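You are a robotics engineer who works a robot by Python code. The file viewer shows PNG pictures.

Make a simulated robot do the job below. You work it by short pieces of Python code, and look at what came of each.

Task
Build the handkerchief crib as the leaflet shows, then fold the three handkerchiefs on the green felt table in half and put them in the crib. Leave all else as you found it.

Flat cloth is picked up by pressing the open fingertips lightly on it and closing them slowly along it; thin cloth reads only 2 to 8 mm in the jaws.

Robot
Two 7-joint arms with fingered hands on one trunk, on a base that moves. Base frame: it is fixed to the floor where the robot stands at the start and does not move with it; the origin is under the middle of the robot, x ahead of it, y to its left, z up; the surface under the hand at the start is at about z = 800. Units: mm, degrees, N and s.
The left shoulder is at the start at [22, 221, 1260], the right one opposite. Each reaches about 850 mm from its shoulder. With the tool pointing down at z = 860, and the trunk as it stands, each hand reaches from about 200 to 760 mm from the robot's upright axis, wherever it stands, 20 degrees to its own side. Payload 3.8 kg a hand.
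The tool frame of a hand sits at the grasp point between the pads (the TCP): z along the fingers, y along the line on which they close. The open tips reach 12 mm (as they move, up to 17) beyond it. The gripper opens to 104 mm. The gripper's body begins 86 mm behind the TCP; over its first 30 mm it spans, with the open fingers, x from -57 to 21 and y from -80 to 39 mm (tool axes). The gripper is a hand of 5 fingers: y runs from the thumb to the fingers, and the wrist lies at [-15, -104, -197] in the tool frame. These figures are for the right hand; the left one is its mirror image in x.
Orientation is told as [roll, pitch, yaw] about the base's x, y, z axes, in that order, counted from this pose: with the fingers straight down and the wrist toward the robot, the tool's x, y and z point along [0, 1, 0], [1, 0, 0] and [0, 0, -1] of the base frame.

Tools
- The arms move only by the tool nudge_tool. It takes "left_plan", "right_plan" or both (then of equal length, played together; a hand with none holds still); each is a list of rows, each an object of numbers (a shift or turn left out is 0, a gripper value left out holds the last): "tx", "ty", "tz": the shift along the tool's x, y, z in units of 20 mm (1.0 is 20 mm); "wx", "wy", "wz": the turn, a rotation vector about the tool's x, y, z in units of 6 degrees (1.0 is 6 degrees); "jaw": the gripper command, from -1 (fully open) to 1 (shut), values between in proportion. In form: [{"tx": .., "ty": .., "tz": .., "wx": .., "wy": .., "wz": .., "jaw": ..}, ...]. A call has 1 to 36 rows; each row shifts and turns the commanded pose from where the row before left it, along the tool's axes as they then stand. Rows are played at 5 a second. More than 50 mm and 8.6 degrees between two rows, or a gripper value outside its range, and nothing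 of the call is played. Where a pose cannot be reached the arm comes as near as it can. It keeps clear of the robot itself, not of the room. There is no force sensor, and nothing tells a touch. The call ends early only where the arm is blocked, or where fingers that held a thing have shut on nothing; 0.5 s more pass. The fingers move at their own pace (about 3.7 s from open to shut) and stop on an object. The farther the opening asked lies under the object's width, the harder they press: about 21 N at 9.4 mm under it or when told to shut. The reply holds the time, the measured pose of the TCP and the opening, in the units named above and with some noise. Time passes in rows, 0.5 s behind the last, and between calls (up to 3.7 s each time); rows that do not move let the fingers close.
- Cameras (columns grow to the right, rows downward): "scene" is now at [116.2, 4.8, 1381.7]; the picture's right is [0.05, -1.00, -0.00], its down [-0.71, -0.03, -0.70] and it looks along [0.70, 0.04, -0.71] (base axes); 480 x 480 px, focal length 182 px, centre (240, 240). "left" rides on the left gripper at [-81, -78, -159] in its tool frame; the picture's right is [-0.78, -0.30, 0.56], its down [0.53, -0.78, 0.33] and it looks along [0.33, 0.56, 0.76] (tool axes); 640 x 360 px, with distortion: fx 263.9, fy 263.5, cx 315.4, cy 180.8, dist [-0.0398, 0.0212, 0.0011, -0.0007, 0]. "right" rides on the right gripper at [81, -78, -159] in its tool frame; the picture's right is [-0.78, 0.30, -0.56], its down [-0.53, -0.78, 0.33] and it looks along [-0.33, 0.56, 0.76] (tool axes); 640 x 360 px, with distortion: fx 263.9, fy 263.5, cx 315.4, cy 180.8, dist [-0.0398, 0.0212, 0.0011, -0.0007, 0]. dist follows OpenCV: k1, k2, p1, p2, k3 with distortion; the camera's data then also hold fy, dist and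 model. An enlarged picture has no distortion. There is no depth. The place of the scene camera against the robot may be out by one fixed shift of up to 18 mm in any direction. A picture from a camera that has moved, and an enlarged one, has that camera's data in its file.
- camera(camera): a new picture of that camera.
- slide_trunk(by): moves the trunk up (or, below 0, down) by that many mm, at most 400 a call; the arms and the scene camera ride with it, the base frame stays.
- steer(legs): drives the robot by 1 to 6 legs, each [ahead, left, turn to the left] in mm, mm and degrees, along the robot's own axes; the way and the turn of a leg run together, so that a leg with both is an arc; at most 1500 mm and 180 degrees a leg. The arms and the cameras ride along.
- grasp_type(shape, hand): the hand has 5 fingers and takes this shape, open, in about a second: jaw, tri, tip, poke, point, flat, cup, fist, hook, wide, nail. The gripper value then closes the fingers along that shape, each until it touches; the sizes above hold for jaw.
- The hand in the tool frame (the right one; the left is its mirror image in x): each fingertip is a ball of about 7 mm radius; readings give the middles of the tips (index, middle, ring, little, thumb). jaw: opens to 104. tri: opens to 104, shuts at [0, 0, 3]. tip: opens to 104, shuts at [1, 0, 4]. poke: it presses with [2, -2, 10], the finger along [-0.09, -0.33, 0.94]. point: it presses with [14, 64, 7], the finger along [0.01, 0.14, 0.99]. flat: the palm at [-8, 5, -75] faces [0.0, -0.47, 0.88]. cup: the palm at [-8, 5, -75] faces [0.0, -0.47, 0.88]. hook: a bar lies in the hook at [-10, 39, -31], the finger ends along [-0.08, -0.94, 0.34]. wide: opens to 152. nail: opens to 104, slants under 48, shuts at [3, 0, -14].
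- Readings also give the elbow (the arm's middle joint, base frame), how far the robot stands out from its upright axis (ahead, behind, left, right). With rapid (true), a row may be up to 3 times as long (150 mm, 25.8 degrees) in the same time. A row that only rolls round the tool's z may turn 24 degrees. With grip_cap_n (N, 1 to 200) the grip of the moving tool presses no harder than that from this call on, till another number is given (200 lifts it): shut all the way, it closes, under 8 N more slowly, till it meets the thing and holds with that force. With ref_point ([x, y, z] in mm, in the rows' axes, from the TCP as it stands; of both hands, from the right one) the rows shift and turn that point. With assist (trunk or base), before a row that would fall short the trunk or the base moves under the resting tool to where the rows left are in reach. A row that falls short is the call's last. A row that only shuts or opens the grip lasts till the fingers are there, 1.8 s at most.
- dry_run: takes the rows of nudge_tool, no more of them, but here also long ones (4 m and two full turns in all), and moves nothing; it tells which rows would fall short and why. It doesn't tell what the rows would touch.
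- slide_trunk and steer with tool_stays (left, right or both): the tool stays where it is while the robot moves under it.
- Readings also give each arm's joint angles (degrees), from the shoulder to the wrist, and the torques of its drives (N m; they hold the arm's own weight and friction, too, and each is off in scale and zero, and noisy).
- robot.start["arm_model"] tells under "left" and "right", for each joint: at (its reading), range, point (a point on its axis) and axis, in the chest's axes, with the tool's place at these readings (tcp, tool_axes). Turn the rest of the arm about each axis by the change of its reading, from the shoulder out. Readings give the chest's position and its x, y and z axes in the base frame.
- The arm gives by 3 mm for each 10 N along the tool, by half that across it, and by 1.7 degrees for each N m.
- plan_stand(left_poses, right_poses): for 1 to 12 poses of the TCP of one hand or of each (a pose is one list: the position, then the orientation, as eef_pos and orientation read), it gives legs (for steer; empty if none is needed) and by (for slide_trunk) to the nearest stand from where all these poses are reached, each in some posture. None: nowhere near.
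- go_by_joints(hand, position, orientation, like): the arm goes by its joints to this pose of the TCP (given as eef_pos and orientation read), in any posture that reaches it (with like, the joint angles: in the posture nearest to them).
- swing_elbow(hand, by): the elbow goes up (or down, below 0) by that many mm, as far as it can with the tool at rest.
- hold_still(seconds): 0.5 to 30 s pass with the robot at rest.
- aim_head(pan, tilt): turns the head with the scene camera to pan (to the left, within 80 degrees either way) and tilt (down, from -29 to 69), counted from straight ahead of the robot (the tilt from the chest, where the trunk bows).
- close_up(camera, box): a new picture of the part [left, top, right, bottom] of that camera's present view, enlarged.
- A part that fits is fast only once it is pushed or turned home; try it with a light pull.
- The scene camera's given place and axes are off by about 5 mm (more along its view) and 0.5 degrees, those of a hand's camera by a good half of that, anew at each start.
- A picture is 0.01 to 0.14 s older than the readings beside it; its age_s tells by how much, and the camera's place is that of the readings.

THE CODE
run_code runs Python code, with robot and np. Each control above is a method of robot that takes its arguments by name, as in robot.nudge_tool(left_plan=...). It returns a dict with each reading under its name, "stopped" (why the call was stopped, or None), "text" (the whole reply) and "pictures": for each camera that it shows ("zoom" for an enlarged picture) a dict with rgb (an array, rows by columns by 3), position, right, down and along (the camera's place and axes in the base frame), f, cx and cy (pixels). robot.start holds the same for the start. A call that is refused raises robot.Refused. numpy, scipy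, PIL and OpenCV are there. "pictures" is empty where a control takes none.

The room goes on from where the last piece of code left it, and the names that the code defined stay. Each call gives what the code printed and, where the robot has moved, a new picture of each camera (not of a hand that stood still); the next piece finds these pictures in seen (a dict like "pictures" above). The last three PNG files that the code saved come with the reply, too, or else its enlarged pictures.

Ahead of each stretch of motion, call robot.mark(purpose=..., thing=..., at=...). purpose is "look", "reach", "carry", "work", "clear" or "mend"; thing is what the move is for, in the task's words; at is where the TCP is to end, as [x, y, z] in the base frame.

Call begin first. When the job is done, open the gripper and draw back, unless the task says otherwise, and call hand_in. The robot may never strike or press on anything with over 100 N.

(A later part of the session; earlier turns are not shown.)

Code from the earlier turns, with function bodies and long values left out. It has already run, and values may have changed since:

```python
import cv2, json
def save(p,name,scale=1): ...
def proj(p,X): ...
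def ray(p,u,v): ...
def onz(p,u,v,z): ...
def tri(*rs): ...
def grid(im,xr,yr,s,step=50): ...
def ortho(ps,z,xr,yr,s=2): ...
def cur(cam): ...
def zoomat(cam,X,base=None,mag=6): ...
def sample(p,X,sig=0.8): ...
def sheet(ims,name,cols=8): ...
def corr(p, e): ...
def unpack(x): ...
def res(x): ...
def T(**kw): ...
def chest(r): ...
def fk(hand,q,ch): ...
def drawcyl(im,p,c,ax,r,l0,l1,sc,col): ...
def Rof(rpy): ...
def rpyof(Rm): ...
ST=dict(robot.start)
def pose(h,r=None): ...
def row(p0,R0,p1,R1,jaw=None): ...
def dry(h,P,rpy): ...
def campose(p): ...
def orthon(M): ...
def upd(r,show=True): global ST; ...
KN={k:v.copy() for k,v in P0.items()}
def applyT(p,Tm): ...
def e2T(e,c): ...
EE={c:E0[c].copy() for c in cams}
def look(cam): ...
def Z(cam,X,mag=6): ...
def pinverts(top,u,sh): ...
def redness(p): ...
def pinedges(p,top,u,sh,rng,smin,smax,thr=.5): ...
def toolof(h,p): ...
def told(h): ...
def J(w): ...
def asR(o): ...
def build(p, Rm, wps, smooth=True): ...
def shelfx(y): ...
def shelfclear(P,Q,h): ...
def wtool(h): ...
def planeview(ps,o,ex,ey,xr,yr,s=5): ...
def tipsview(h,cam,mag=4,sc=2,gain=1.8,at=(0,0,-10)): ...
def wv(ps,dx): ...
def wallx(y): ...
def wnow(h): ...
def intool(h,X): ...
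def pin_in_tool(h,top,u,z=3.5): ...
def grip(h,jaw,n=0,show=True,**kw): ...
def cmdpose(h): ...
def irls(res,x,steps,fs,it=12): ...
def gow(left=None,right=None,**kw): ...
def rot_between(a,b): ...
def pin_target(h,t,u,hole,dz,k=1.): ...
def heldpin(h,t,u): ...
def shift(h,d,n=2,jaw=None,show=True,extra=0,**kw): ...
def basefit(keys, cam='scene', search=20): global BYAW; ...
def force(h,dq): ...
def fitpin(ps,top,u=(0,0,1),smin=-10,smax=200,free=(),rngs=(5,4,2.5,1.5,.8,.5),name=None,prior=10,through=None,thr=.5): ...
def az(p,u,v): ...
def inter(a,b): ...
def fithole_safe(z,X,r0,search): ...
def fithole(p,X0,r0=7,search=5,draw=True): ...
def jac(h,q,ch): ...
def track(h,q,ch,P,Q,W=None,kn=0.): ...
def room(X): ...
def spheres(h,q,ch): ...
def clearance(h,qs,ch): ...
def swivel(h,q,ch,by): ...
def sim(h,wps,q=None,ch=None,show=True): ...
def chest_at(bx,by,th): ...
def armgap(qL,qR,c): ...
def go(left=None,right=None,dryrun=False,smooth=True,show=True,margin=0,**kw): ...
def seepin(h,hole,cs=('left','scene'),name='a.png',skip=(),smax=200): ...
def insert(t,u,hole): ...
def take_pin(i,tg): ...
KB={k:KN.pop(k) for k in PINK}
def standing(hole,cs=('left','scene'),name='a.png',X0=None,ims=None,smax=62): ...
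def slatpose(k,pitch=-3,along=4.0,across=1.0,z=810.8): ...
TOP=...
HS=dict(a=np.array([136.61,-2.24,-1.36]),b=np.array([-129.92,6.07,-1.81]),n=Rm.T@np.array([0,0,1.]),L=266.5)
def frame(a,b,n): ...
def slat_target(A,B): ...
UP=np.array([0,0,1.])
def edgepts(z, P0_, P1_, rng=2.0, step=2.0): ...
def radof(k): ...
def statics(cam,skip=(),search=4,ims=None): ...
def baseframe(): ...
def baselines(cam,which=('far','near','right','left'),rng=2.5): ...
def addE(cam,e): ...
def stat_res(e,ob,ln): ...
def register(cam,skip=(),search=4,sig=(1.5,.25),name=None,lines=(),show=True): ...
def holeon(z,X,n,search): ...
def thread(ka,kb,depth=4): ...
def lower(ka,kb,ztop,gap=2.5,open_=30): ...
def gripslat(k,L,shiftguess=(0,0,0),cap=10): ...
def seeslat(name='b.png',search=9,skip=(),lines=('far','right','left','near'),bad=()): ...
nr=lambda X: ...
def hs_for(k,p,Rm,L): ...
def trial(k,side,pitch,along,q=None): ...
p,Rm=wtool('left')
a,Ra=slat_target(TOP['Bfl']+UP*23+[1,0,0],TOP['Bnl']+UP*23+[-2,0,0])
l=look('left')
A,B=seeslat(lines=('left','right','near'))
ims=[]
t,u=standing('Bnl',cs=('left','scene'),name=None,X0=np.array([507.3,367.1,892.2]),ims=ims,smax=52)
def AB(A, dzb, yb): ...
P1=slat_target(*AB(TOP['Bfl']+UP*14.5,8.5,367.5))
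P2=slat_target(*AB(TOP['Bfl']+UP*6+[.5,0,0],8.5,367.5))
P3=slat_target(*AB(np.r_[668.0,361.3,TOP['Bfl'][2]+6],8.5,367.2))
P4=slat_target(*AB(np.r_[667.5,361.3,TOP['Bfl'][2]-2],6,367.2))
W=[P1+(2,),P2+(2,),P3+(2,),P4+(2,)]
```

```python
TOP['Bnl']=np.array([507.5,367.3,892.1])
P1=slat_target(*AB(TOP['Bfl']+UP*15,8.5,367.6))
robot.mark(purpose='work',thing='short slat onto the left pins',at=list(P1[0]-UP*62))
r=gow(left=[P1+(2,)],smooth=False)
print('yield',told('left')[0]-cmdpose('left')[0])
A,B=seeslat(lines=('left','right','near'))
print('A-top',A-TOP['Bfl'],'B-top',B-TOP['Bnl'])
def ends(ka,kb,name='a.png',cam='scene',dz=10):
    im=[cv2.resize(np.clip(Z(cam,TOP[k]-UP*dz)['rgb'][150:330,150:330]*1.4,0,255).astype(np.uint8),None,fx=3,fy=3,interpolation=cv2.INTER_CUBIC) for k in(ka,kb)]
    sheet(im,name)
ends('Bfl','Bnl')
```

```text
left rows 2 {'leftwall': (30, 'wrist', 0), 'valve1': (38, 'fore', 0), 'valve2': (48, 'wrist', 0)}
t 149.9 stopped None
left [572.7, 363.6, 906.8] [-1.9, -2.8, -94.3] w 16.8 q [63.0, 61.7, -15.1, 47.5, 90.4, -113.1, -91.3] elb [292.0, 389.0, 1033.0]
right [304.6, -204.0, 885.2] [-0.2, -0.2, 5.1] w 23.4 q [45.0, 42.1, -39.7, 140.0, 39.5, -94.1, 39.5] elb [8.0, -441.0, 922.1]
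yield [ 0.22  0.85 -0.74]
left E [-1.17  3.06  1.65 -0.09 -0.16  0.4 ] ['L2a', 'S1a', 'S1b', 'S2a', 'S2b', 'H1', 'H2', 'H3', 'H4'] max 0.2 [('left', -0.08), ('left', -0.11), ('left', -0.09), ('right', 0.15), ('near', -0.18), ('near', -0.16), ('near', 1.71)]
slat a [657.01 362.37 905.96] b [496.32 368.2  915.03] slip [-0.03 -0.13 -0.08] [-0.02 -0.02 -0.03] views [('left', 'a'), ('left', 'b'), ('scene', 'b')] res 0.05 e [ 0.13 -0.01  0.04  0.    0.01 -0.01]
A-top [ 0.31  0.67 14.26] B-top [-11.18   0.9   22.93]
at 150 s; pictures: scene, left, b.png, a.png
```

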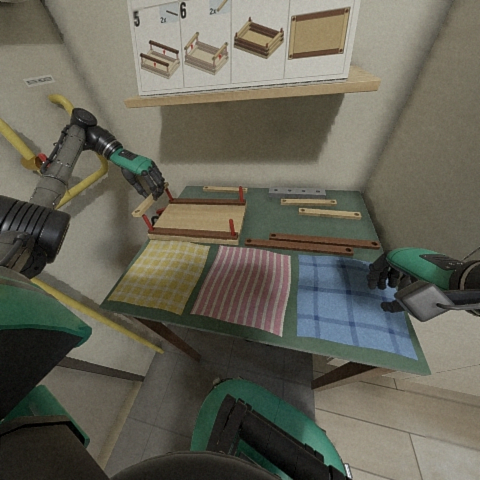

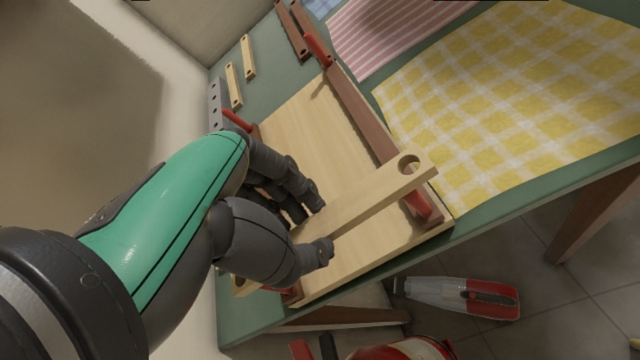

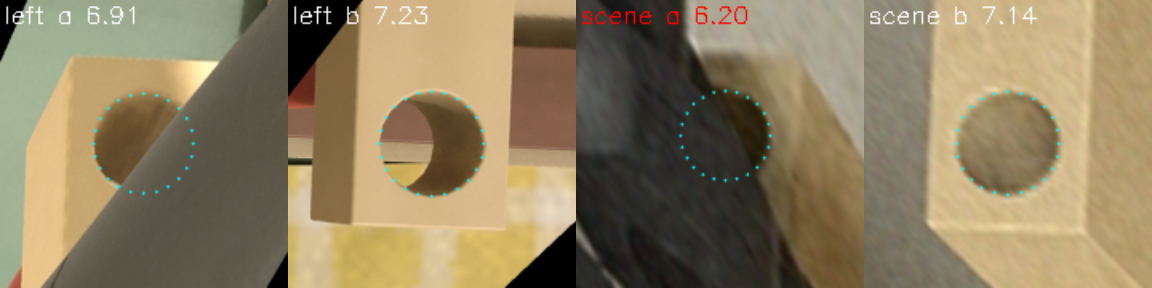

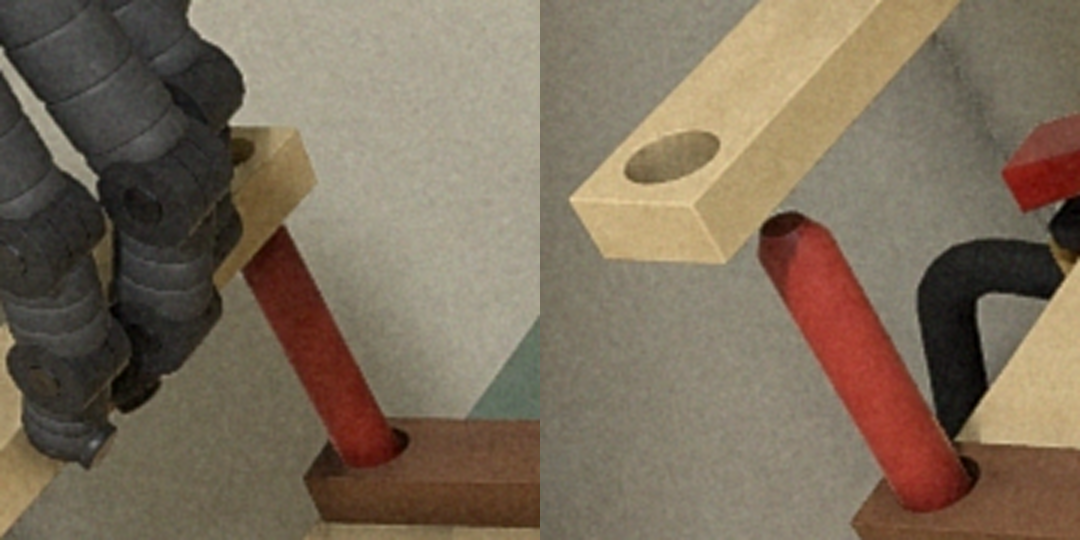

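```python
P2=slat_target(*AB(TOP['Bfl']+UP*6+[.5,0,0],8.8,367.4))
P3=slat_target(*AB(np.r_[667.7,361.3,TOP['Bfl'][2]+6],8.8,367.2))
r=gow(left=[P2+(2,),P3+(3,)],smooth=False)
print('yield',told('left')[0]-cmdpose('left')[0])
A,B=seeslat(lines=('left','right','near'),bad=(('scene','a'),))
print('A-top',A-TOP['Bfl'],'B-top',B-TOP['Bnl'])
ends('Bfl','Bnl')
```

```text
left rows 5 {'leftwall': (33, 'wrist', 4), 'valve1': (40, 'fore', 1), 'valve2': (41, 'wrist', 4)}
t 151.1 stopped None
left [583.6, 362.9, 898.2] [-1.5, -3.2, -94.4] w 16.8 q [68.3, 61.1, -21.8, 42.4, 91.5, -111.3, -94.3] elb [300.0, 383.0, 1038.9]
right [304.7, -204.1, 885.3] [-0.3, -0.2, 5.1] w 23.4 q [45.3, 42.0, -39.5, 140.1, 39.7, -94.4, 39.6] elb [9.0, -441.1, 921.0]
yield [ 0.32  0.82 -0.49]
left E [-1.39  2.92  1.44 -0.09 -0.16  0.44] ['L2a', 'S1a', 'S1b', 'S2a', 'S2b', 'H1', 'H2', 'H3', 'H4'] max 0.18 [('left', -0.11), ('left', -0.09), ('left', -0.09), ('right', 0.15), ('near', -0.16), ('near', -0.12)]
slat a [667.77 361.21 898.24] b [507.03 367.16 906.19] slip [0.03 0.25 0.22] [0.03 0.08 0.06] views [('left', 'a'), ('left', 'b'), ('scene', 'b')] res 0.09 e [ 0.13 -0.02  0.05  0.    0.01 -0.01]
A-top [11.07 -0.49  6.54] B-top [-0.47 -0.14 14.09]
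at 151 s; pictures: scene, left, b.png, a.png
```

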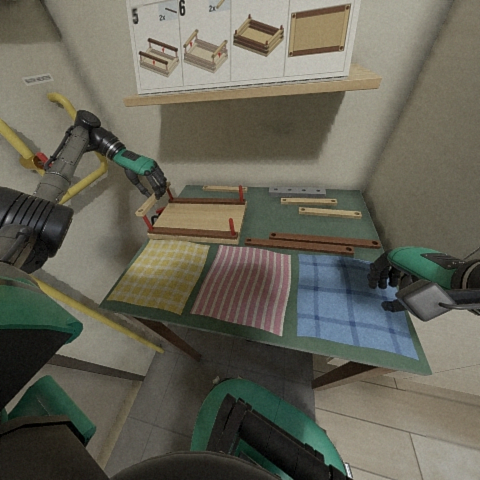

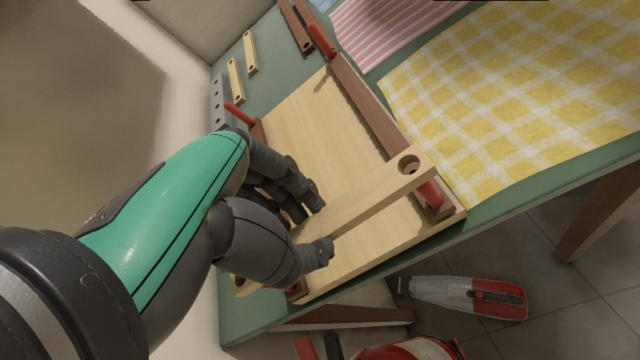

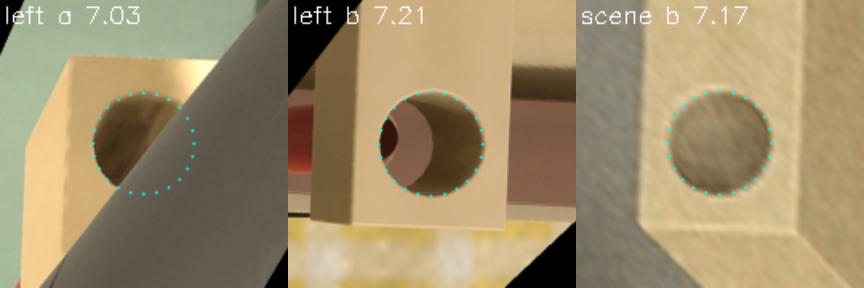

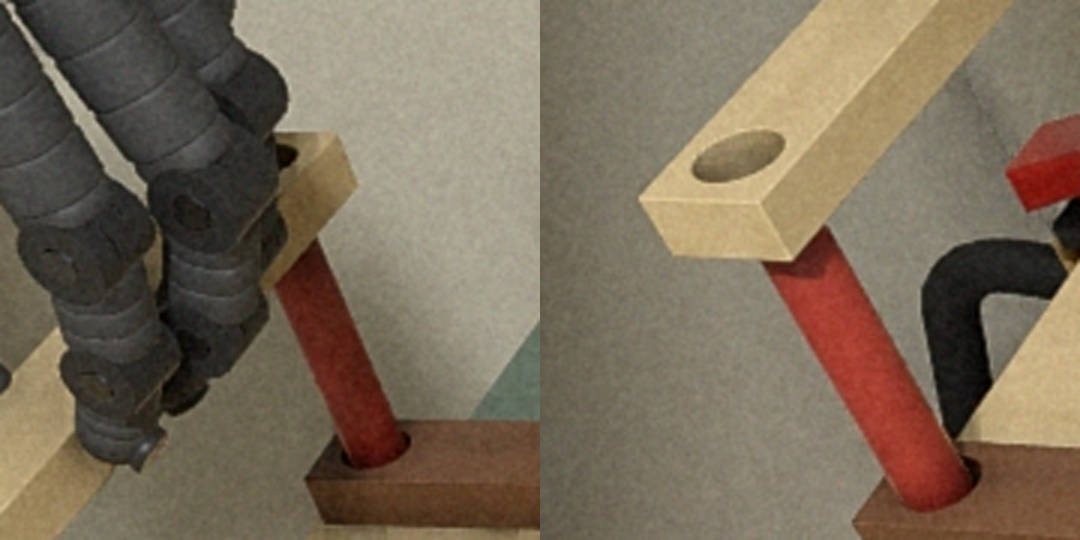

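```python
ex=(KB['Bfl']-KB['Bnl'])/np.linalg.norm(KB['Bfl']-KB['Bnl'])
P4=slat_target(*AB(np.r_[667.7,361.2,892],4,367.3))
P5=slat_target(np.r_[KB['Bfl'][:2],885]-ex*2.2,np.r_[KB['Bnl'][:2],885]-ex*2.2)
r=gow(left=[P4+(2,),P5+(2,)],smooth=False)
print('yield',told('left')[0]-cmdpose('left')[0])
look('scene'); look('left'); ends('Bfl','Bnl'); save(Z('left',TOP['Bnl'],4)['rgb'],'b.png',1)
```

```text
left rows 4 {'leftwall': (32, 'wrist', 0), 'valve1': (36, 'fore', 3), 'valve2': (43, 'wrist', 0)}
t 152.3 stopped None
left [577.8, 362.9, 881.1] [0.9, -2.7, -94.5] w 16.8 q [58.6, 64.0, -18.1, 49.6, 96.0, -106.8, -94.0] elb [282.0, 397.9, 1026.9]
right [304.5, -203.9, 885.4] [-0.3, -0.2, 5.1] w 23.4 q [45.3, 42.0, -39.5, 140.1, 39.7, -94.4, 39.6] elb [9.0, -441.1, 921.0]
yield [-0.17  0.72 -0.5 ]
at 152 s; pictures: scene, left, a.png, b.png
```

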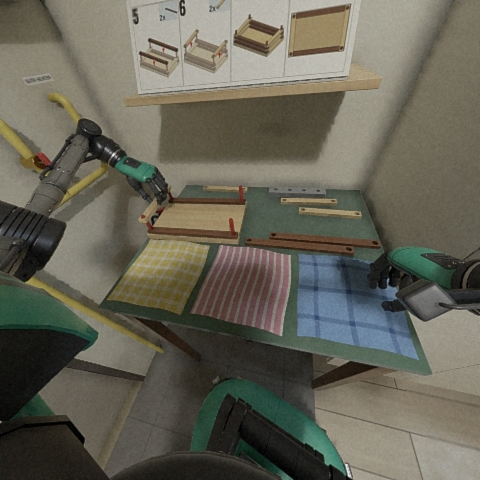

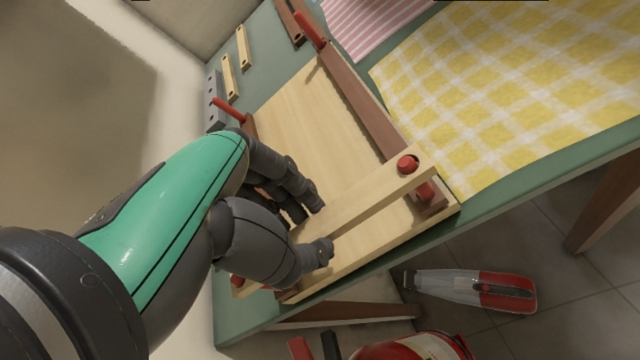

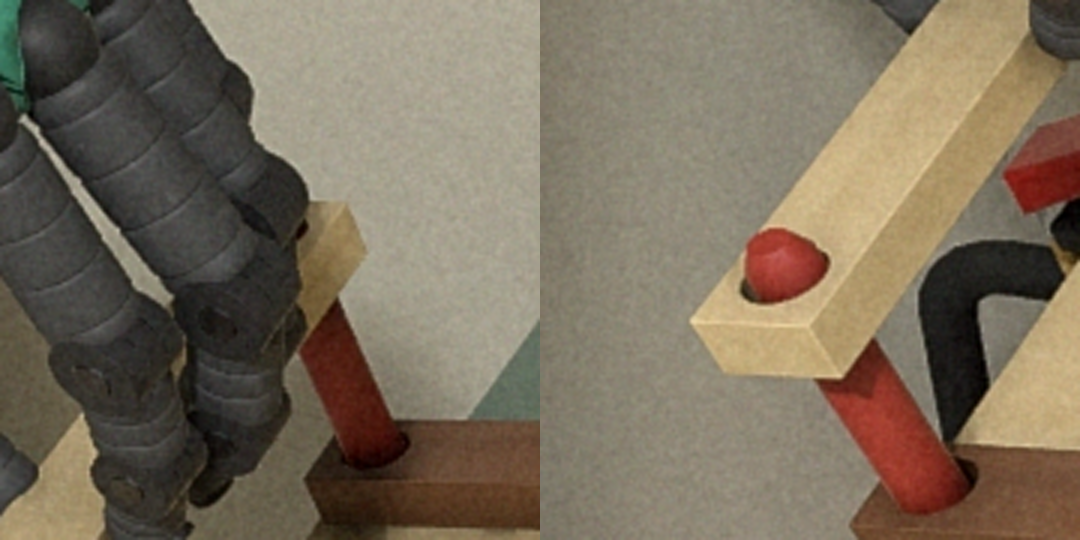

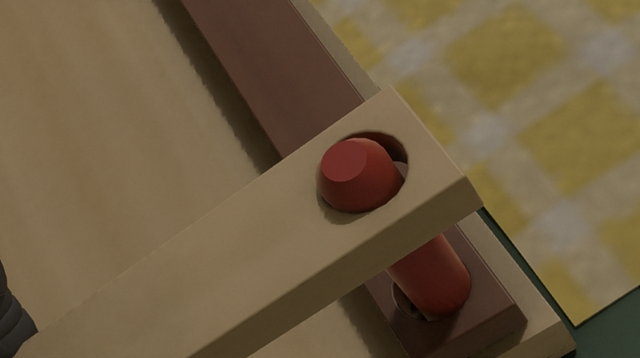

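```python
TOP['Bfl']=np.r_[KB['Bfl'][:2],892.2]; TOP['Bnl']=np.r_[KB['Bnl'][:2],892.2]
lower('Bfl','Bnl',846.2,gap=1.2,open_=30)
```

```text
yield [ 0.4   0.21 -0.73] 16.8
27.3
at 155 s; pictures: scene, left, a.png
```

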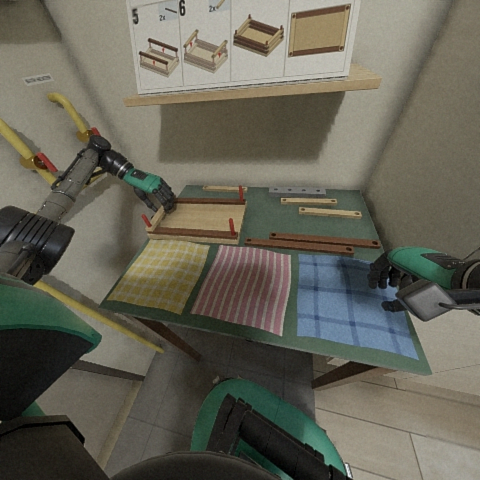

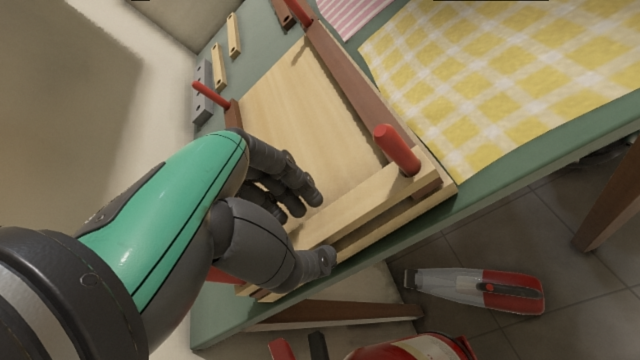

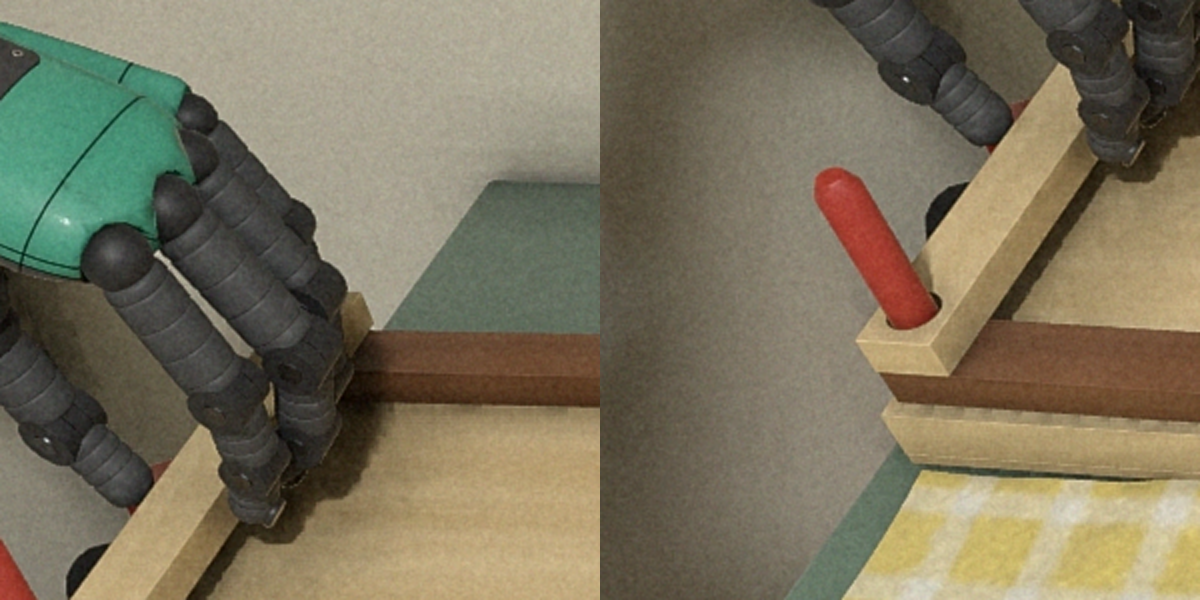

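```python
p0,R0=wnow('left')
for pitch,along in((-3,14),(-4,16),(-4,20)):
    p,Rm=slatpose('S1',pitch,along,2.0,812.6); hs_for('S1',p,Rm,161.05)
    print(pitch,along,p,rpyof(Rm))
    W=[(p0+UP*35,None,2),(np.r_[560,300,912],Rof([0,-3,-70]),4),(np.r_[560,60,910],Rof([0,-3,-15]),8),(np.r_[p[0]-8,p[1]+30,870],Rm,7),(p+UP*27,Rm,2)]
    q,c=sim('left',W); q,c=sim('left',[(p,Rm)],q)
    for tilt in(0,8):
        a,Ra=slat_target(TOP['Bfr']+UP*(20+tilt),TOP['Bnr']+UP*20)
        q2,c=sim('left',[(p+UP*50,None),(np.r_[570,-80,905],Rof([0,pitch,-30])),(a,Ra)],q); print('  hover',a,rpyof(Ra),clearance('left',[q2],chest(ST))['shelf'])
```

```text
-3 14 [ 619.57 -203.22  812.6 ] [ 0.   -3.   -6.61]
left end [ 620. -203.  840.] elbow [335. 101. 983.] q [ 75.   4. -54.  59.  16. -78.  55.] {'cupboard': (26, 'cam', 24), 'table': (72, 'hand', 24), 'shelf': (55, 'flange', 7), 'leftwall': (30, 'wrist', 2), 'valve1': (35, 'fore', 2), 'valve2': (50, 'wrist', 2)}
left end [ 620. -203.  813.] elbow [331. 101. 974.] q [ 73.   4. -55.  58.  15. -75.  56.] {'cupboard': (26, 'cam', 1), 'table': (45, 'hand', 1), 'shelf': (73, 'wrist', 0), 'leftwall': (345, 'upper', 1), 'valve1': (403, 'elbow', 0), 'valve2': (484, 'elbow', 0)}
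left end [560. 101. 911.] elbow [303. 357. 992.] q [ 58.  53. -26.  85.  96. -89. -53.] {'cupboard': (26, 'cam', 2), 'table': (45, 'hand', 0), 'shelf': (2, 'wrist', 17), 'leftwall': (155, 'elbow', 17), 'valve1': (189, 'fore', 17), 'valve2': (283, 'fore', 17)}
  hover [559.89 101.08 910.7 ] [  0.    -3.   -92.14] (2, 'wrist', 0)
left end [560. 101. 914.] elbow [298. 364. 994.] q [ 57.  55. -26.  88.  95. -87. -54.] {'cupboard': (26, 'cam', 2), 'table': (45, 'hand', 0), 'shelf': (5, 'wrist', 17), 'leftwall': (148, 'elbow', 17), 'valve1': (186, 'fore', 17), 'valve2': (286, 'fore', 17)}
  hover [559.98 101.07 914.  ] [  2.85  -3.   -92.29] (5, 'wrist', 0)
-4 16 [ 619.29 -205.21  812.6 ] [-0.   -4.   -6.61]
left end [ 619. -205.  840.] elbow [334. 101. 981.] q [ 74.   4. -54.  60.  15. -78.  56.] {'cupboard': (24, 'cam', 24), 'table': (73, 'hand', 24), 'shelf': (55, 'flange', 7), 'leftwall': (30, 'wrist', 2), 'valve1': (35, 'fore', 2), 'valve2': (50, 'wrist', 2)}
left end [ 619. -205.  813.] elbow [330. 101. 972.] q [ 72.   4. -55.  58.  14. -75.  57.] {'cupboard': (24, 'cam', 1), 'table': (46, 'hand', 1), 'shelf': (76, 'wrist', 0), 'leftwall': (345, 'upper', 1), 'valve1': (404, 'elbow', 0), 'valve2': (484, 'elbow', 0)}
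left end [558. 101. 911.] elbow [301. 361. 992.] q [ 58.  54. -26.  86.  97. -89. -54.] {'cupboard': (24, 'cam', 2), 'table': (46, 'hand', 0), 'shelf': (5, 'wrist', 18), 'leftwall': (151, 'elbow', 17), 'valve1': (186, 'fore', 18), 'valve2': (281, 'fore', 18)}
  hover [557.89 101.2  910.7 ] [  0.    -4.   -92.14] (5, 'wrist', 0)
left end [558. 101. 914.] elbow [296. 368. 994.] q [ 56.  56. -26.  88.  97. -86. -54.] {'cupboard': (24, 'cam', 2), 'table': (46, 'hand', 0), 'shelf': (8, 'wrist', 18), 'leftwall': (144, 'elbow', 18), 'valve1': (184, 'fore', 18), 'valve2': (284, 'fore', 18)}
  hover [557.99 101.2  913.9 ] [  2.86  -4.   -92.34] (8, 'wrist', 0)
-4 20 [ 618.83 -209.18  812.6 ] [-0.   -4.   -6.61]
left end [ 619. -209.  840.] elbow [334.  98. 983.] q [ 75.   3. -54.  59.  15. -78.  56.] {'cupboard': (20, 'cam', 24), 'table': (73, 'hand', 24), 'shelf': (55, 'flange', 7), 'leftwall': (30, 'wrist', 2), 'valve1': (35, 'fore', 2), 'valve2': (50, 'wrist', 2)}
left end [ 619. -209.  813.] elbow [329.  97. 974.] q [ 73.   3. -55.  57.  14. -75.  57.] {'cupboard': (20, 'cam', 1), 'table': (46, 'hand', 1), 'shelf': (77, 'wrist', 0), 'leftwall': (345, 'upper', 1), 'valve1': (407, 'elbow', 0), 'valve2': (488, 'elbow', 0)}
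left end [554. 101. 911.] elbow [298. 364. 992.] q [ 57.  55. -26.  87.  97. -88. -53.] {'cupboard': (20, 'cam', 2), 'table': (46, 'hand', 0), 'shelf': (8, 'wrist', 18), 'leftwall': (149, 'elbow', 18), 'valve1': (186, 'fore', 18), 'valve2': (282, 'fore', 18)}
  hover [553.9  101.35 910.7 ] [  0.    -4.   -92.14] (8, 'wrist', 0)
left end [554. 101. 914.] elbow [293. 371. 994.] q [ 56.  57. -25.  90.  97. -86. -54.] {'cupboard': (20, 'cam', 2), 'table': (46, 'hand', 0), 'shelf': (10, 'wrist', 18), 'leftwall': (142, 'elbow', 18), 'valve1': (183, 'fore', 18), 'valve2': (285, 'fore', 18)}
  hover [554.   101.35 913.7 ] [  2.86  -4.   -92.34] (10, 'wrist', 0)
at 155 s; pictures: none, as the robot has not moved
```

```python
def st2(A,B,roll=0,bottom=False):
    # A,B: hole centres (top face, or bottom face if bottom); roll: hand leans to its wrist side by that much
    A=np.array(A,float); B=np.array(B,float); d=(A-B)/np.linalg.norm(A-B); n=UP-d*(UP@d); n/=np.linalg.norm(n); side=np.cross(UP,d); side/=np.linalg.norm(side)
    n=n*np.cos(np.radians(roll))+side*np.sin(np.radians(roll))
    if bottom: A=A+n*12; B=B+n*12
    c,Fm=frame(HS['a'],HS['b'],HS['n']); cw,Fw=frame(A,B,n); Rm=Fw@Fm.T; return cw-Rm@c,Rm
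for pitch,along,roll in((-3,8,10),(-3,12,8),(-4,14,8),(-4,14,10),(-4,18,8)):
    p,Rm=slatpose('S1',pitch,along,2.0,812.6); hs_for('S1',p,Rm,161.05)
    q,c=sim('left',W[:3]+[(p+UP*27,Rm),(p,Rm)],show=False)
    a,Ra=st2(TOP['Bfr']+UP*11,TOP['Bnr']+UP*10,roll,True)
    q2,c=sim('left',[(p+UP*50,None),(np.r_[570,-80,905],Rof([0,pitch-roll/2,-30])),(a,Ra)],q,show=False); print(pitch,along,roll,'  hover',a,rpyof(Ra),c['shelf'],c['cupboard'],q2.round())
    q3,c=sim('left',[st2(TOP['Bfr']-UP*6,TOP['Bnr']-UP*6,roll,True),st2(TOP['Bfr']-UP*30,TOP['Bnr']-UP*30,roll*.3,True),st2(TOP['Bfr']-UP*57,TOP['Bnr']-UP*57,0,True)],q2,show=False); print('    down',c['shelf'])
```

```text
-3 8 10   hover [565.89 102.64 912.61] [  0.37 -13.   -92.22] (13, 'wrist', 17) (32, 'cam', 2) [ 54.  55. -24.  82. 105. -84. -60.]
    down (13, 'wrist', 0)
-3 12 8   hover [561.88 102.44 912.72] [  0.36 -11.   -92.21] (11, 'wrist', 17) (28, 'cam', 2) [ 54.  56. -24.  84. 103. -85. -58.]
    down (11, 'wrist', 0)
-4 14 8   hover [559.88 102.57 912.7 ] [  0.36 -12.   -92.22] (14, 'wrist', 17) (26, 'cam', 2) [ 54.  56. -24.  84. 105. -84. -59.]
    down (14, 'wrist', 0)
-4 14 10   hover [559.9  102.92 912.57] [  0.37 -14.   -92.23] (18, 'wrist', 17) (26, 'cam', 2) [ 53.  57. -23.  84. 107. -83. -60.]
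    down (18, 'wrist', 0)
-4 18 8   hover [555.89 102.72 912.68] [  0.36 -12.   -92.22] (17, 'wrist', 18) (22, 'cam', 2) [ 53.  57. -23.  86. 105. -83. -58.]
    down (17, 'wrist', 0)
at 155 s; pictures: none, as the robot has not moved
```

```python
p,Rm=slatpose('S1',-3.5,14,2.0,812.6)
robot.mark(purpose='reach',thing='short slat',at=list(p))
p0,R0=wnow('left')
W=[(p0+UP*35,None,2),(np.r_[562,305,908],Rof([0,-3,-72]),4),(np.r_[560,60,908],Rof([0,-3,-15]),9),(np.r_[p[0]-8,p[1]+30,868],Rm,8),(p+UP*25,Rm,2)]
r=gow(left=W)
register('left',search=5,name='b.png')
pw,Rw=wtool('left'); print(pw,rpyof(Rw),pw-p)
register('scene'); ims=[]
for k in('Bfl','Bnl','Bfr','Bnr'):
    t,u=standing(k,cs=('scene',),name=None,X0=TOP[k],ims=ims,smax=40); print(k,t,t-TOP[k])
sheet([cv2.resize(i,None,fx=.6,fy=.6) for i in ims],'a.png')
```

```text
left rows 26 {'cupboard': (23, 'cam', 25), 'shelf': (56, 'flange', 6), 'leftwall': (33, 'wrist', 1), 'valve1': (37, 'fore', 0), 'valve2': (51, 'wrist', 1)}
t 160.5 stopped None
left [616.6, -206.5, 835.9] [0.3, -3.5, -7.2] w 27.3 q [73.3, 3.5, -52.6, 60.1, 14.3, -78.3, 54.6] elb [331.0, 99.2, 977.0]
right [304.6, -204.3, 885.3] [-0.2, -0.2, 5.1] w 23.4 q [45.2, 42.0, -39.6, 140.1, 39.6, -94.4, 39.6] elb [9.0, -441.1, 921.0]
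drop S2b 1.41
left E [ 1.98  4.86 -0.36 -0.07 -0.23 -0.31] ['S1b', 'S2a'] max 0.01 []
[ 619.4  -202.37  835.95] [ 0.21 -3.7  -7.57] [-0.15  0.85 23.35]
drop H3 1.46
scene E [10.52  2.56 -3.51  0.14 -0.38 -0.34] ['L1a', 'L1b', 'L2a', 'L2b', 'S1a', 'S1b', 'S4a', 'S4b', 'H1', 'H2'] max 0.24 []
pin top [665.76 359.73 892.2 ] bot [664.75 361.   807.42] lean [ 0.68 -0.86] {} n [95] med 0.054
Bfl [665.76 359.73 892.2 ] [ 1.04 -1.4  -0.  ]
pin top [505.24 366.73 892.2 ] bot [504.08 367.07 807.41] lean [ 0.79 -0.23] {} n [108] med 0.045
Bnl [505.24 366.73 892.2 ] [ 1.42 -0.69  0.  ]
pin top [654.32  95.5  892.2 ] bot [654.54  95.53 807.4 ] lean [-0.15 -0.02] {} n [96] med 0.051
Bfr [654.32  95.5  892.2 ] [0.22 0.1  0.  ]
pin top [493.58 101.37 892.2 ] bot [493.65 101.25 807.4 ] lean [-0.05  0.08] {} n [21] med 0.01
Bnr [493.58 101.37 892.2 ] [ 0.08 -0.03  0.  ]
at 161 s; pictures: scene, left, b.png, a.png
```

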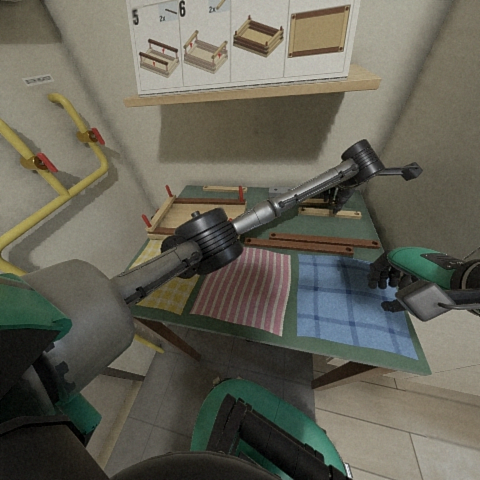

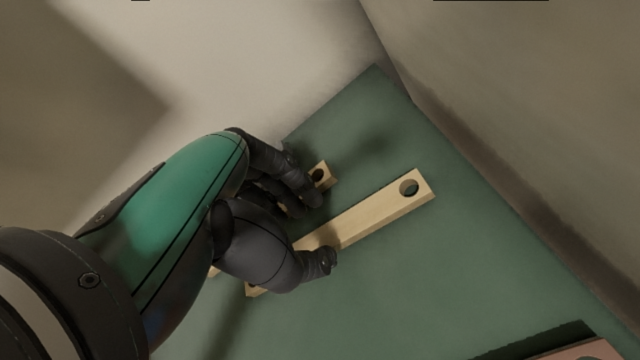

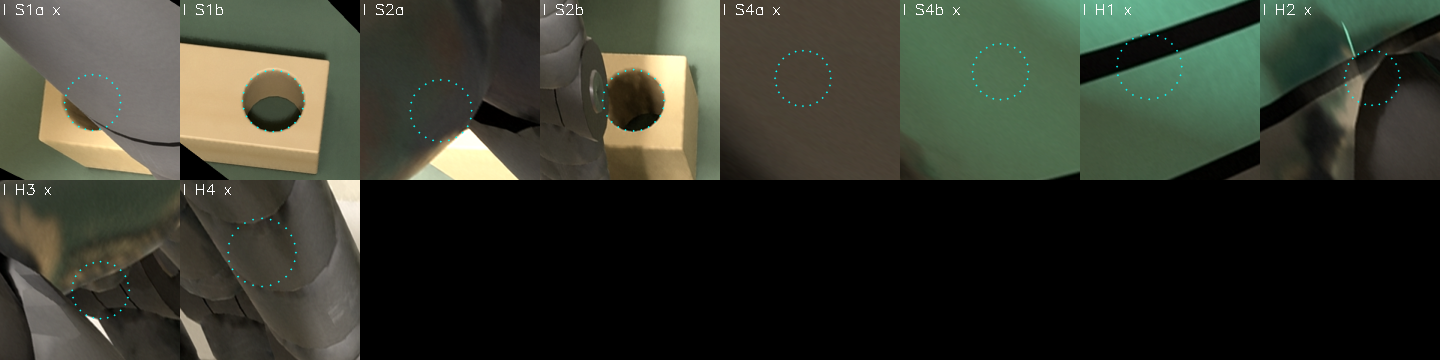

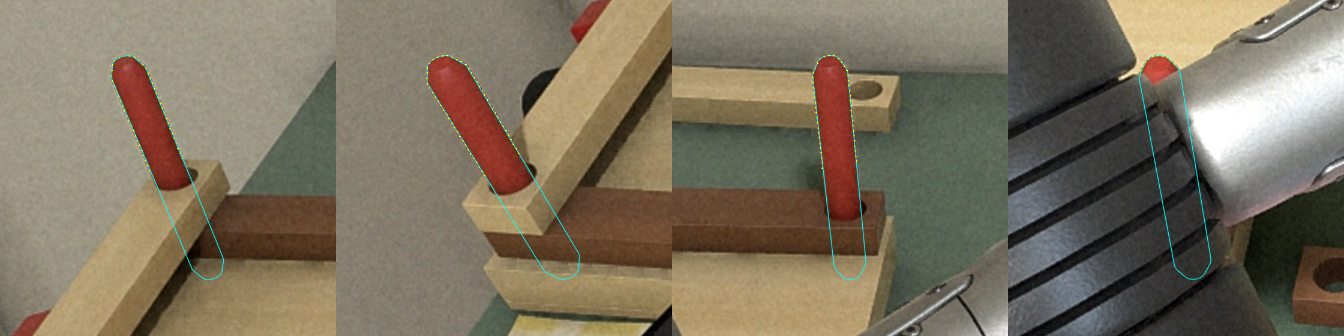

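```python
TOP['Bfl']=np.array([665.8,359.8,892.2]); TOP['Bnl']=np.array([505.2,366.7,892.2]); TOP['Bfr']=np.array([654.3,95.5,892.2])
EE['left']=np.array([1.5,1.8,-.15,.2,-.25,.45])
only=lambda *ks:[k for k in KN if k not in ks]
register('left',search=6,skip=only('S1b','S2b'),name='b.png')
pw,Rw=wtool('left'); print(pw,rpyof(Rw),pw-p)
```

```text
left E [ 1.46  2.41  0.34  0.26 -0.27  0.58] ['S1b', 'S2b'] max 0.01 []
[ 617.92 -202.43  837.13] [ 0.54 -3.7  -6.7 ] [-1.63  0.79 24.53]
at 161 s; pictures: b.png
```

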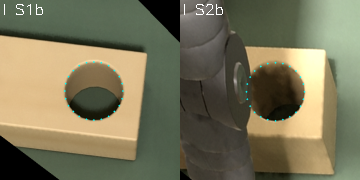

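```python
def gripshort(k,marks,cap=10,L=161.05):
    r=grip('left',1,show=False,grip_cap_n=cap); print(ST['left_gripper_width'],ST['left_fingertips'])
    print('yield',told('left')[0]-cmdpose('left')[0])
    A_,B_=KN.pop(k+'a'),KN.pop(k+'b')
    register('scene'); register('left',search=4,skip=only(*marks)) if marks else look('left'); p,Rm=wtool('left'); print(p,rpyof(Rm)); ims=[]; H={}
    for c in('scene','left'):
      for kk,X in(('a',A_),('b',B_)):
        z=Z(c,X)
        Xf,rr,im=fithole(z,X,7.17,search=9); print(c,kk,Xf,Xf-X,round(rr,2),intool('left',Xf)); ims.append(im); H[c,kk]=Xf
    sheet(ims,'b.png'); HS.update(a=intool('left',H['scene','a']),b=intool('left',H['scene','b']),n=Rm.T@UP,L=L)
    save(np.clip(Z('left',p,4)['rgb']*1.5,0,255).astype(np.uint8),'a.png',2)
    return H
r=gow(left=[(p,Rm,3)])
print('yield',told('left')[0]-cmdpose('left')[0])
H=gripshort('S1',())
```

```text
left rows 4 {'cupboard': (23, 'cam', 0), 'table': (45, 'hand', 3)}
t 161.6 stopped None
left [618.5, -207.6, 811.8] [-0.3, -3.6, -7.3] w 27.3 q [71.5, 3.0, -53.0, 58.0, 13.2, -74.9, 55.4] elb [327.0, 97.8, 969.1]
right [304.5, -204.3, 885.4] [-0.2, -0.2, 5.1] w 23.4 q [45.2, 42.0, -39.6, 140.1, 39.6, -94.3, 39.6] elb [9.0, -441.1, 921.0]
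yield [0.76 0.2  0.59]
15.2 [[-5.5, 14.2, 5.0], [11.4, 14.9, 4.7], [27.8, 14.6, 0.3], [42.9, 10.8, -11.9], [-0.1, -18.2, 2.9]]
yield [ 0.1   0.16 -0.25]
drop S2b 0.75
scene E [10.49  2.75 -3.55  0.13 -0.4  -0.35] ['L1a', 'L1b', 'L2a', 'L2b', 'S2a', 'S4a', 'H1', 'H2', 'H3'] max 0.07 []
[ 619.06 -203.41  812.34] [ 0.03 -3.79 -6.72]
scene a [ 630.49 -109.25  814.1 ] [-2.1   0.32  0.  ] 7.13 [94.85  0.44 -1.69]
scene b [ 613.87 -269.48  814.1 ] [-0.18  0.08  0.  ] 7.09 [-66.23   2.69  -1.63]
left a [ 630.11 -109.47  814.1 ] [-2.48  0.1   0.  ] 7.09 [94.59  0.09 -1.71]
left b [ 613.53 -269.53  814.1 ] [-0.52  0.03  0.  ] 7.14 [-66.31   2.36  -1.65]
at 163 s; pictures: scene, left, b.png, a.png
```

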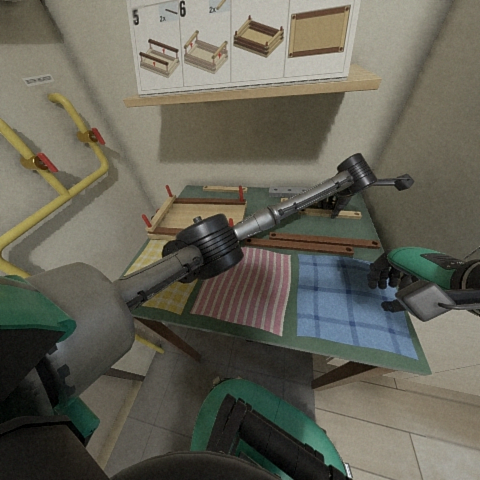

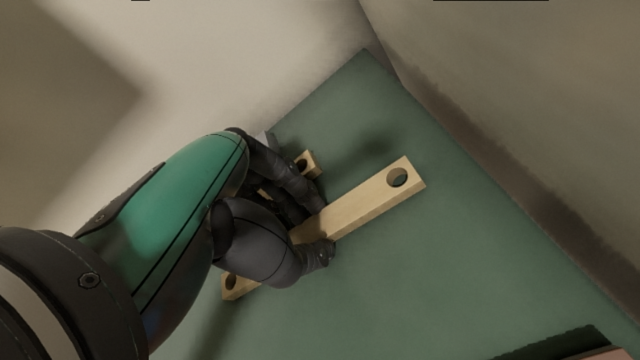

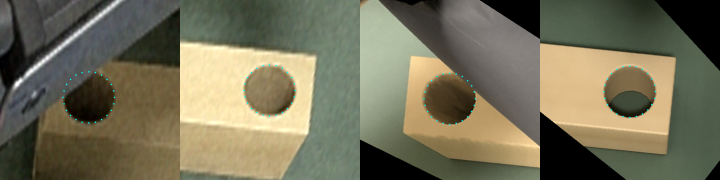

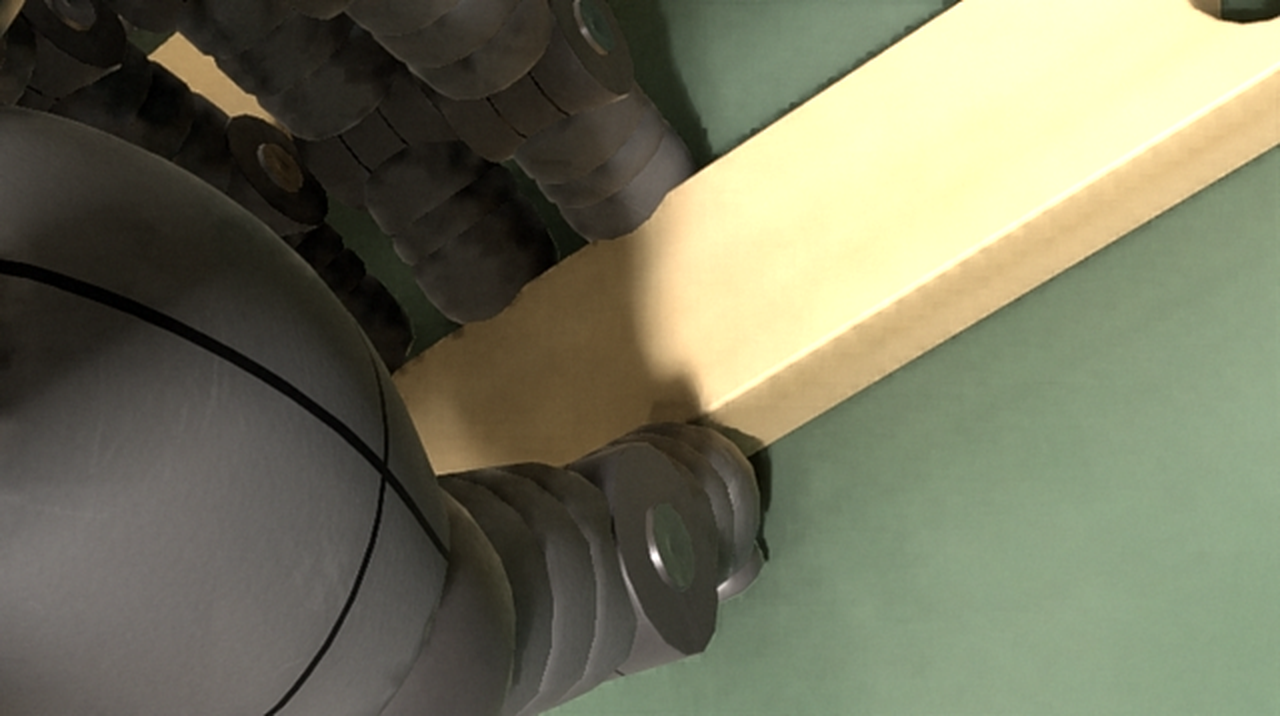

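```python
p,Rm=wtool('left')
a,Ra=st2(TOP['Bfr']+UP*15+[-3,-2,0],TOP['Bnr']+UP*10+[-3,-2,0],9,True)
robot.mark(purpose='carry',thing='short slat',at=list(a-UP*68))
W=[(p+UP*20,None,2),(p+UP*55+[-15,20,0],None,2),(np.r_[565,-90,912],Rof([0,-8,-30]),5),(a,Ra,10)]
r=gow(left=W,margin=8)
s=look('scene'); l=look('left')
A,B=seeslat(lines=('left','right','near'),search=12)
print(wtool('left')[0],rpyof(wtool('left')[1]),EE['left'])
print('A-top',A-TOP['Bfr'],'B-top',B-TOP['Bnr'])
save(np.clip(Z('scene',a+[0,60,100],2.5)['rgb']*1.3,0,255).astype(np.uint8),'a.png',2)
```

```text
left rows 20 {'cupboard': (23, 'cam', 0), 'table': (50, 'hand', 0), 'shelf': (19, 'wrist', 19)}
t 167.3 stopped None
left [555.3, 96.0, 913.0] [1.7, -13.3, -93.8] w 14.8 q [51.3, 55.4, -21.0, 86.0, 104.5, -83.9, -59.7] elb [286.9, 370.1, 982.9]
right [304.5, -204.2, 885.3] [-0.2, -0.2, 5.1] w 23.4 q [45.3, 42.0, -39.5, 140.1, 39.6, -94.4, 39.6] elb [9.0, -441.1, 921.0]
left E [ 1.26  3.76  1.17  0.13 -0.07  0.28] ['L1a', 'L1b', 'L2a', 'L2b', 'S4b'] max 0.07 [('right', 0.1), ('near', 0.0), ('near', 0.0)]
slat a [651.72  95.6  917.43] b [490.81 101.93 914.74] slip [-0.34 -0.41  1.  ] [-0.28  0.25 -0.44] views [('left', 'a'), ('left', 'b'), ('scene', 'b')] res 0.03 e [-0.02  0.02 -0.03 -0.   -0.    0.  ]
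[557.4  100.66 914.  ] [  1.72 -13.22 -93.54] [ 1.24  3.78  1.14  0.13 -0.08  0.28]
A-top [-2.58  0.1  25.23] B-top [-2.69  0.53 22.54]
at 167 s; pictures: scene, left, b.png, a.png
```

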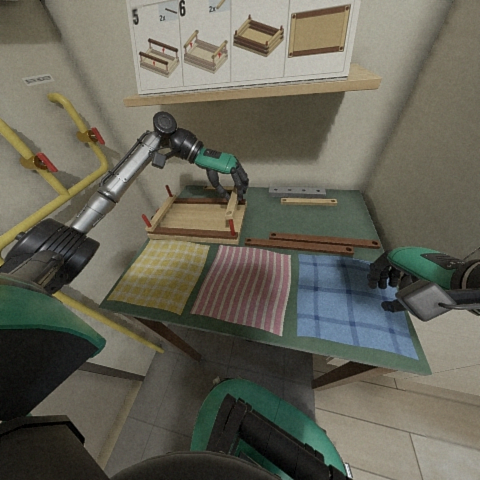

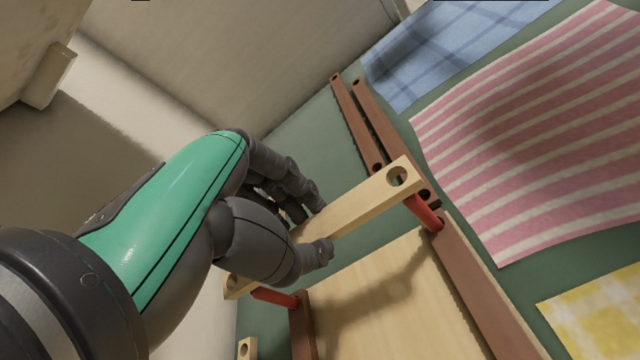

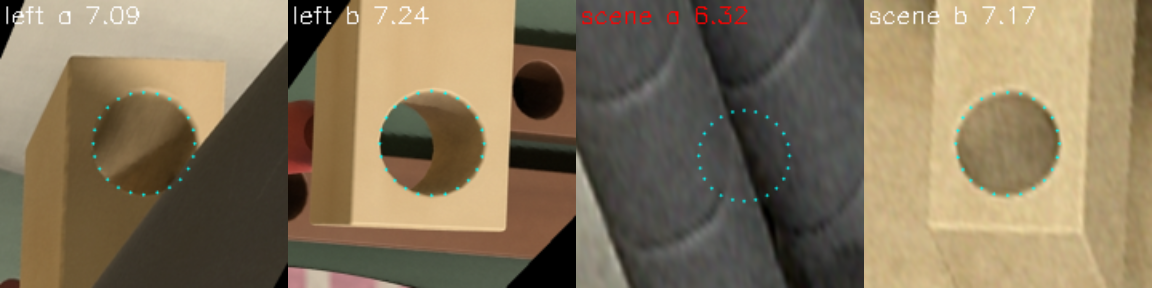

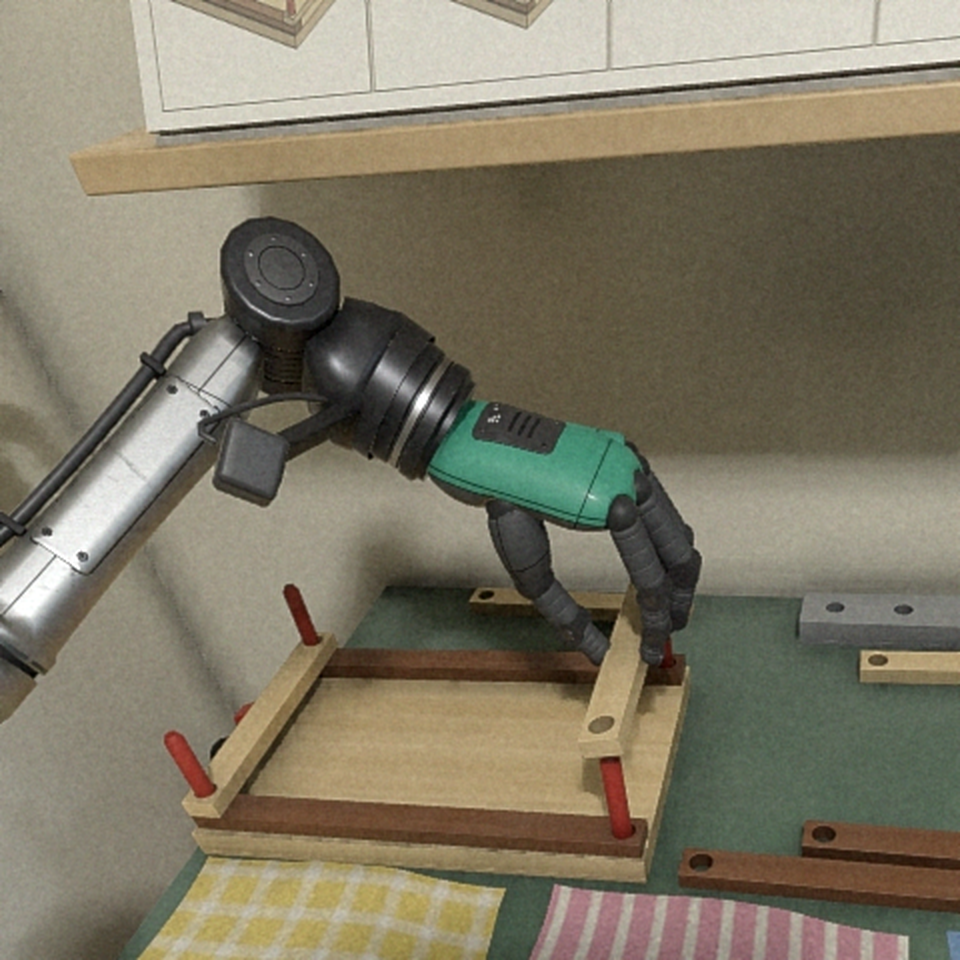

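```python
def thread2(ka,kb,roll=9,depth=17):
    P1=st2(TOP[ka]+UP*3,TOP[kb]+UP*3,roll,True); P2=st2(TOP[ka]-UP*5,TOP[kb]-UP*5,roll*.7,True); P3=st2(TOP[ka]-UP*depth,TOP[kb]-UP*depth,roll*.3,True)
    robot.mark(purpose='work',thing='slat onto the pins',at=list(P3[0]-UP*25))
    r=gow(left=[P1+(2,),P2+(2,),P3+(2,)],smooth=False,margin=8)
    print('yield',told('left')[0]-cmdpose('left')[0],ST['left_gripper_width'])
    look('scene'); l=look('left'); ends(ka,kb); save(l['rgb'],'b.png',2)
thread2('Bfr','Bnr')
```

```text
left rows 6 {'shelf': (21, 'wrist', 0)}
t 169.1 stopped None
left [557.6, 96.9, 884.7] [0.3, -6.3, -93.3] w 14.8 q [53.7, 53.9, -25.7, 84.9, 98.3, -85.3, -58.0] elb [294.0, 362.1, 982.0]
right [304.5, -204.1, 885.4] [-0.2, -0.2, 5.1] w 23.4 q [45.3, 42.0, -39.5, 140.1, 39.6, -94.4, 39.6] elb [9.0, -441.1, 921.0]
yield [-0.09  0.3   0.45] 14.8
at 169 s; pictures: scene, left, a.png, b.png
```

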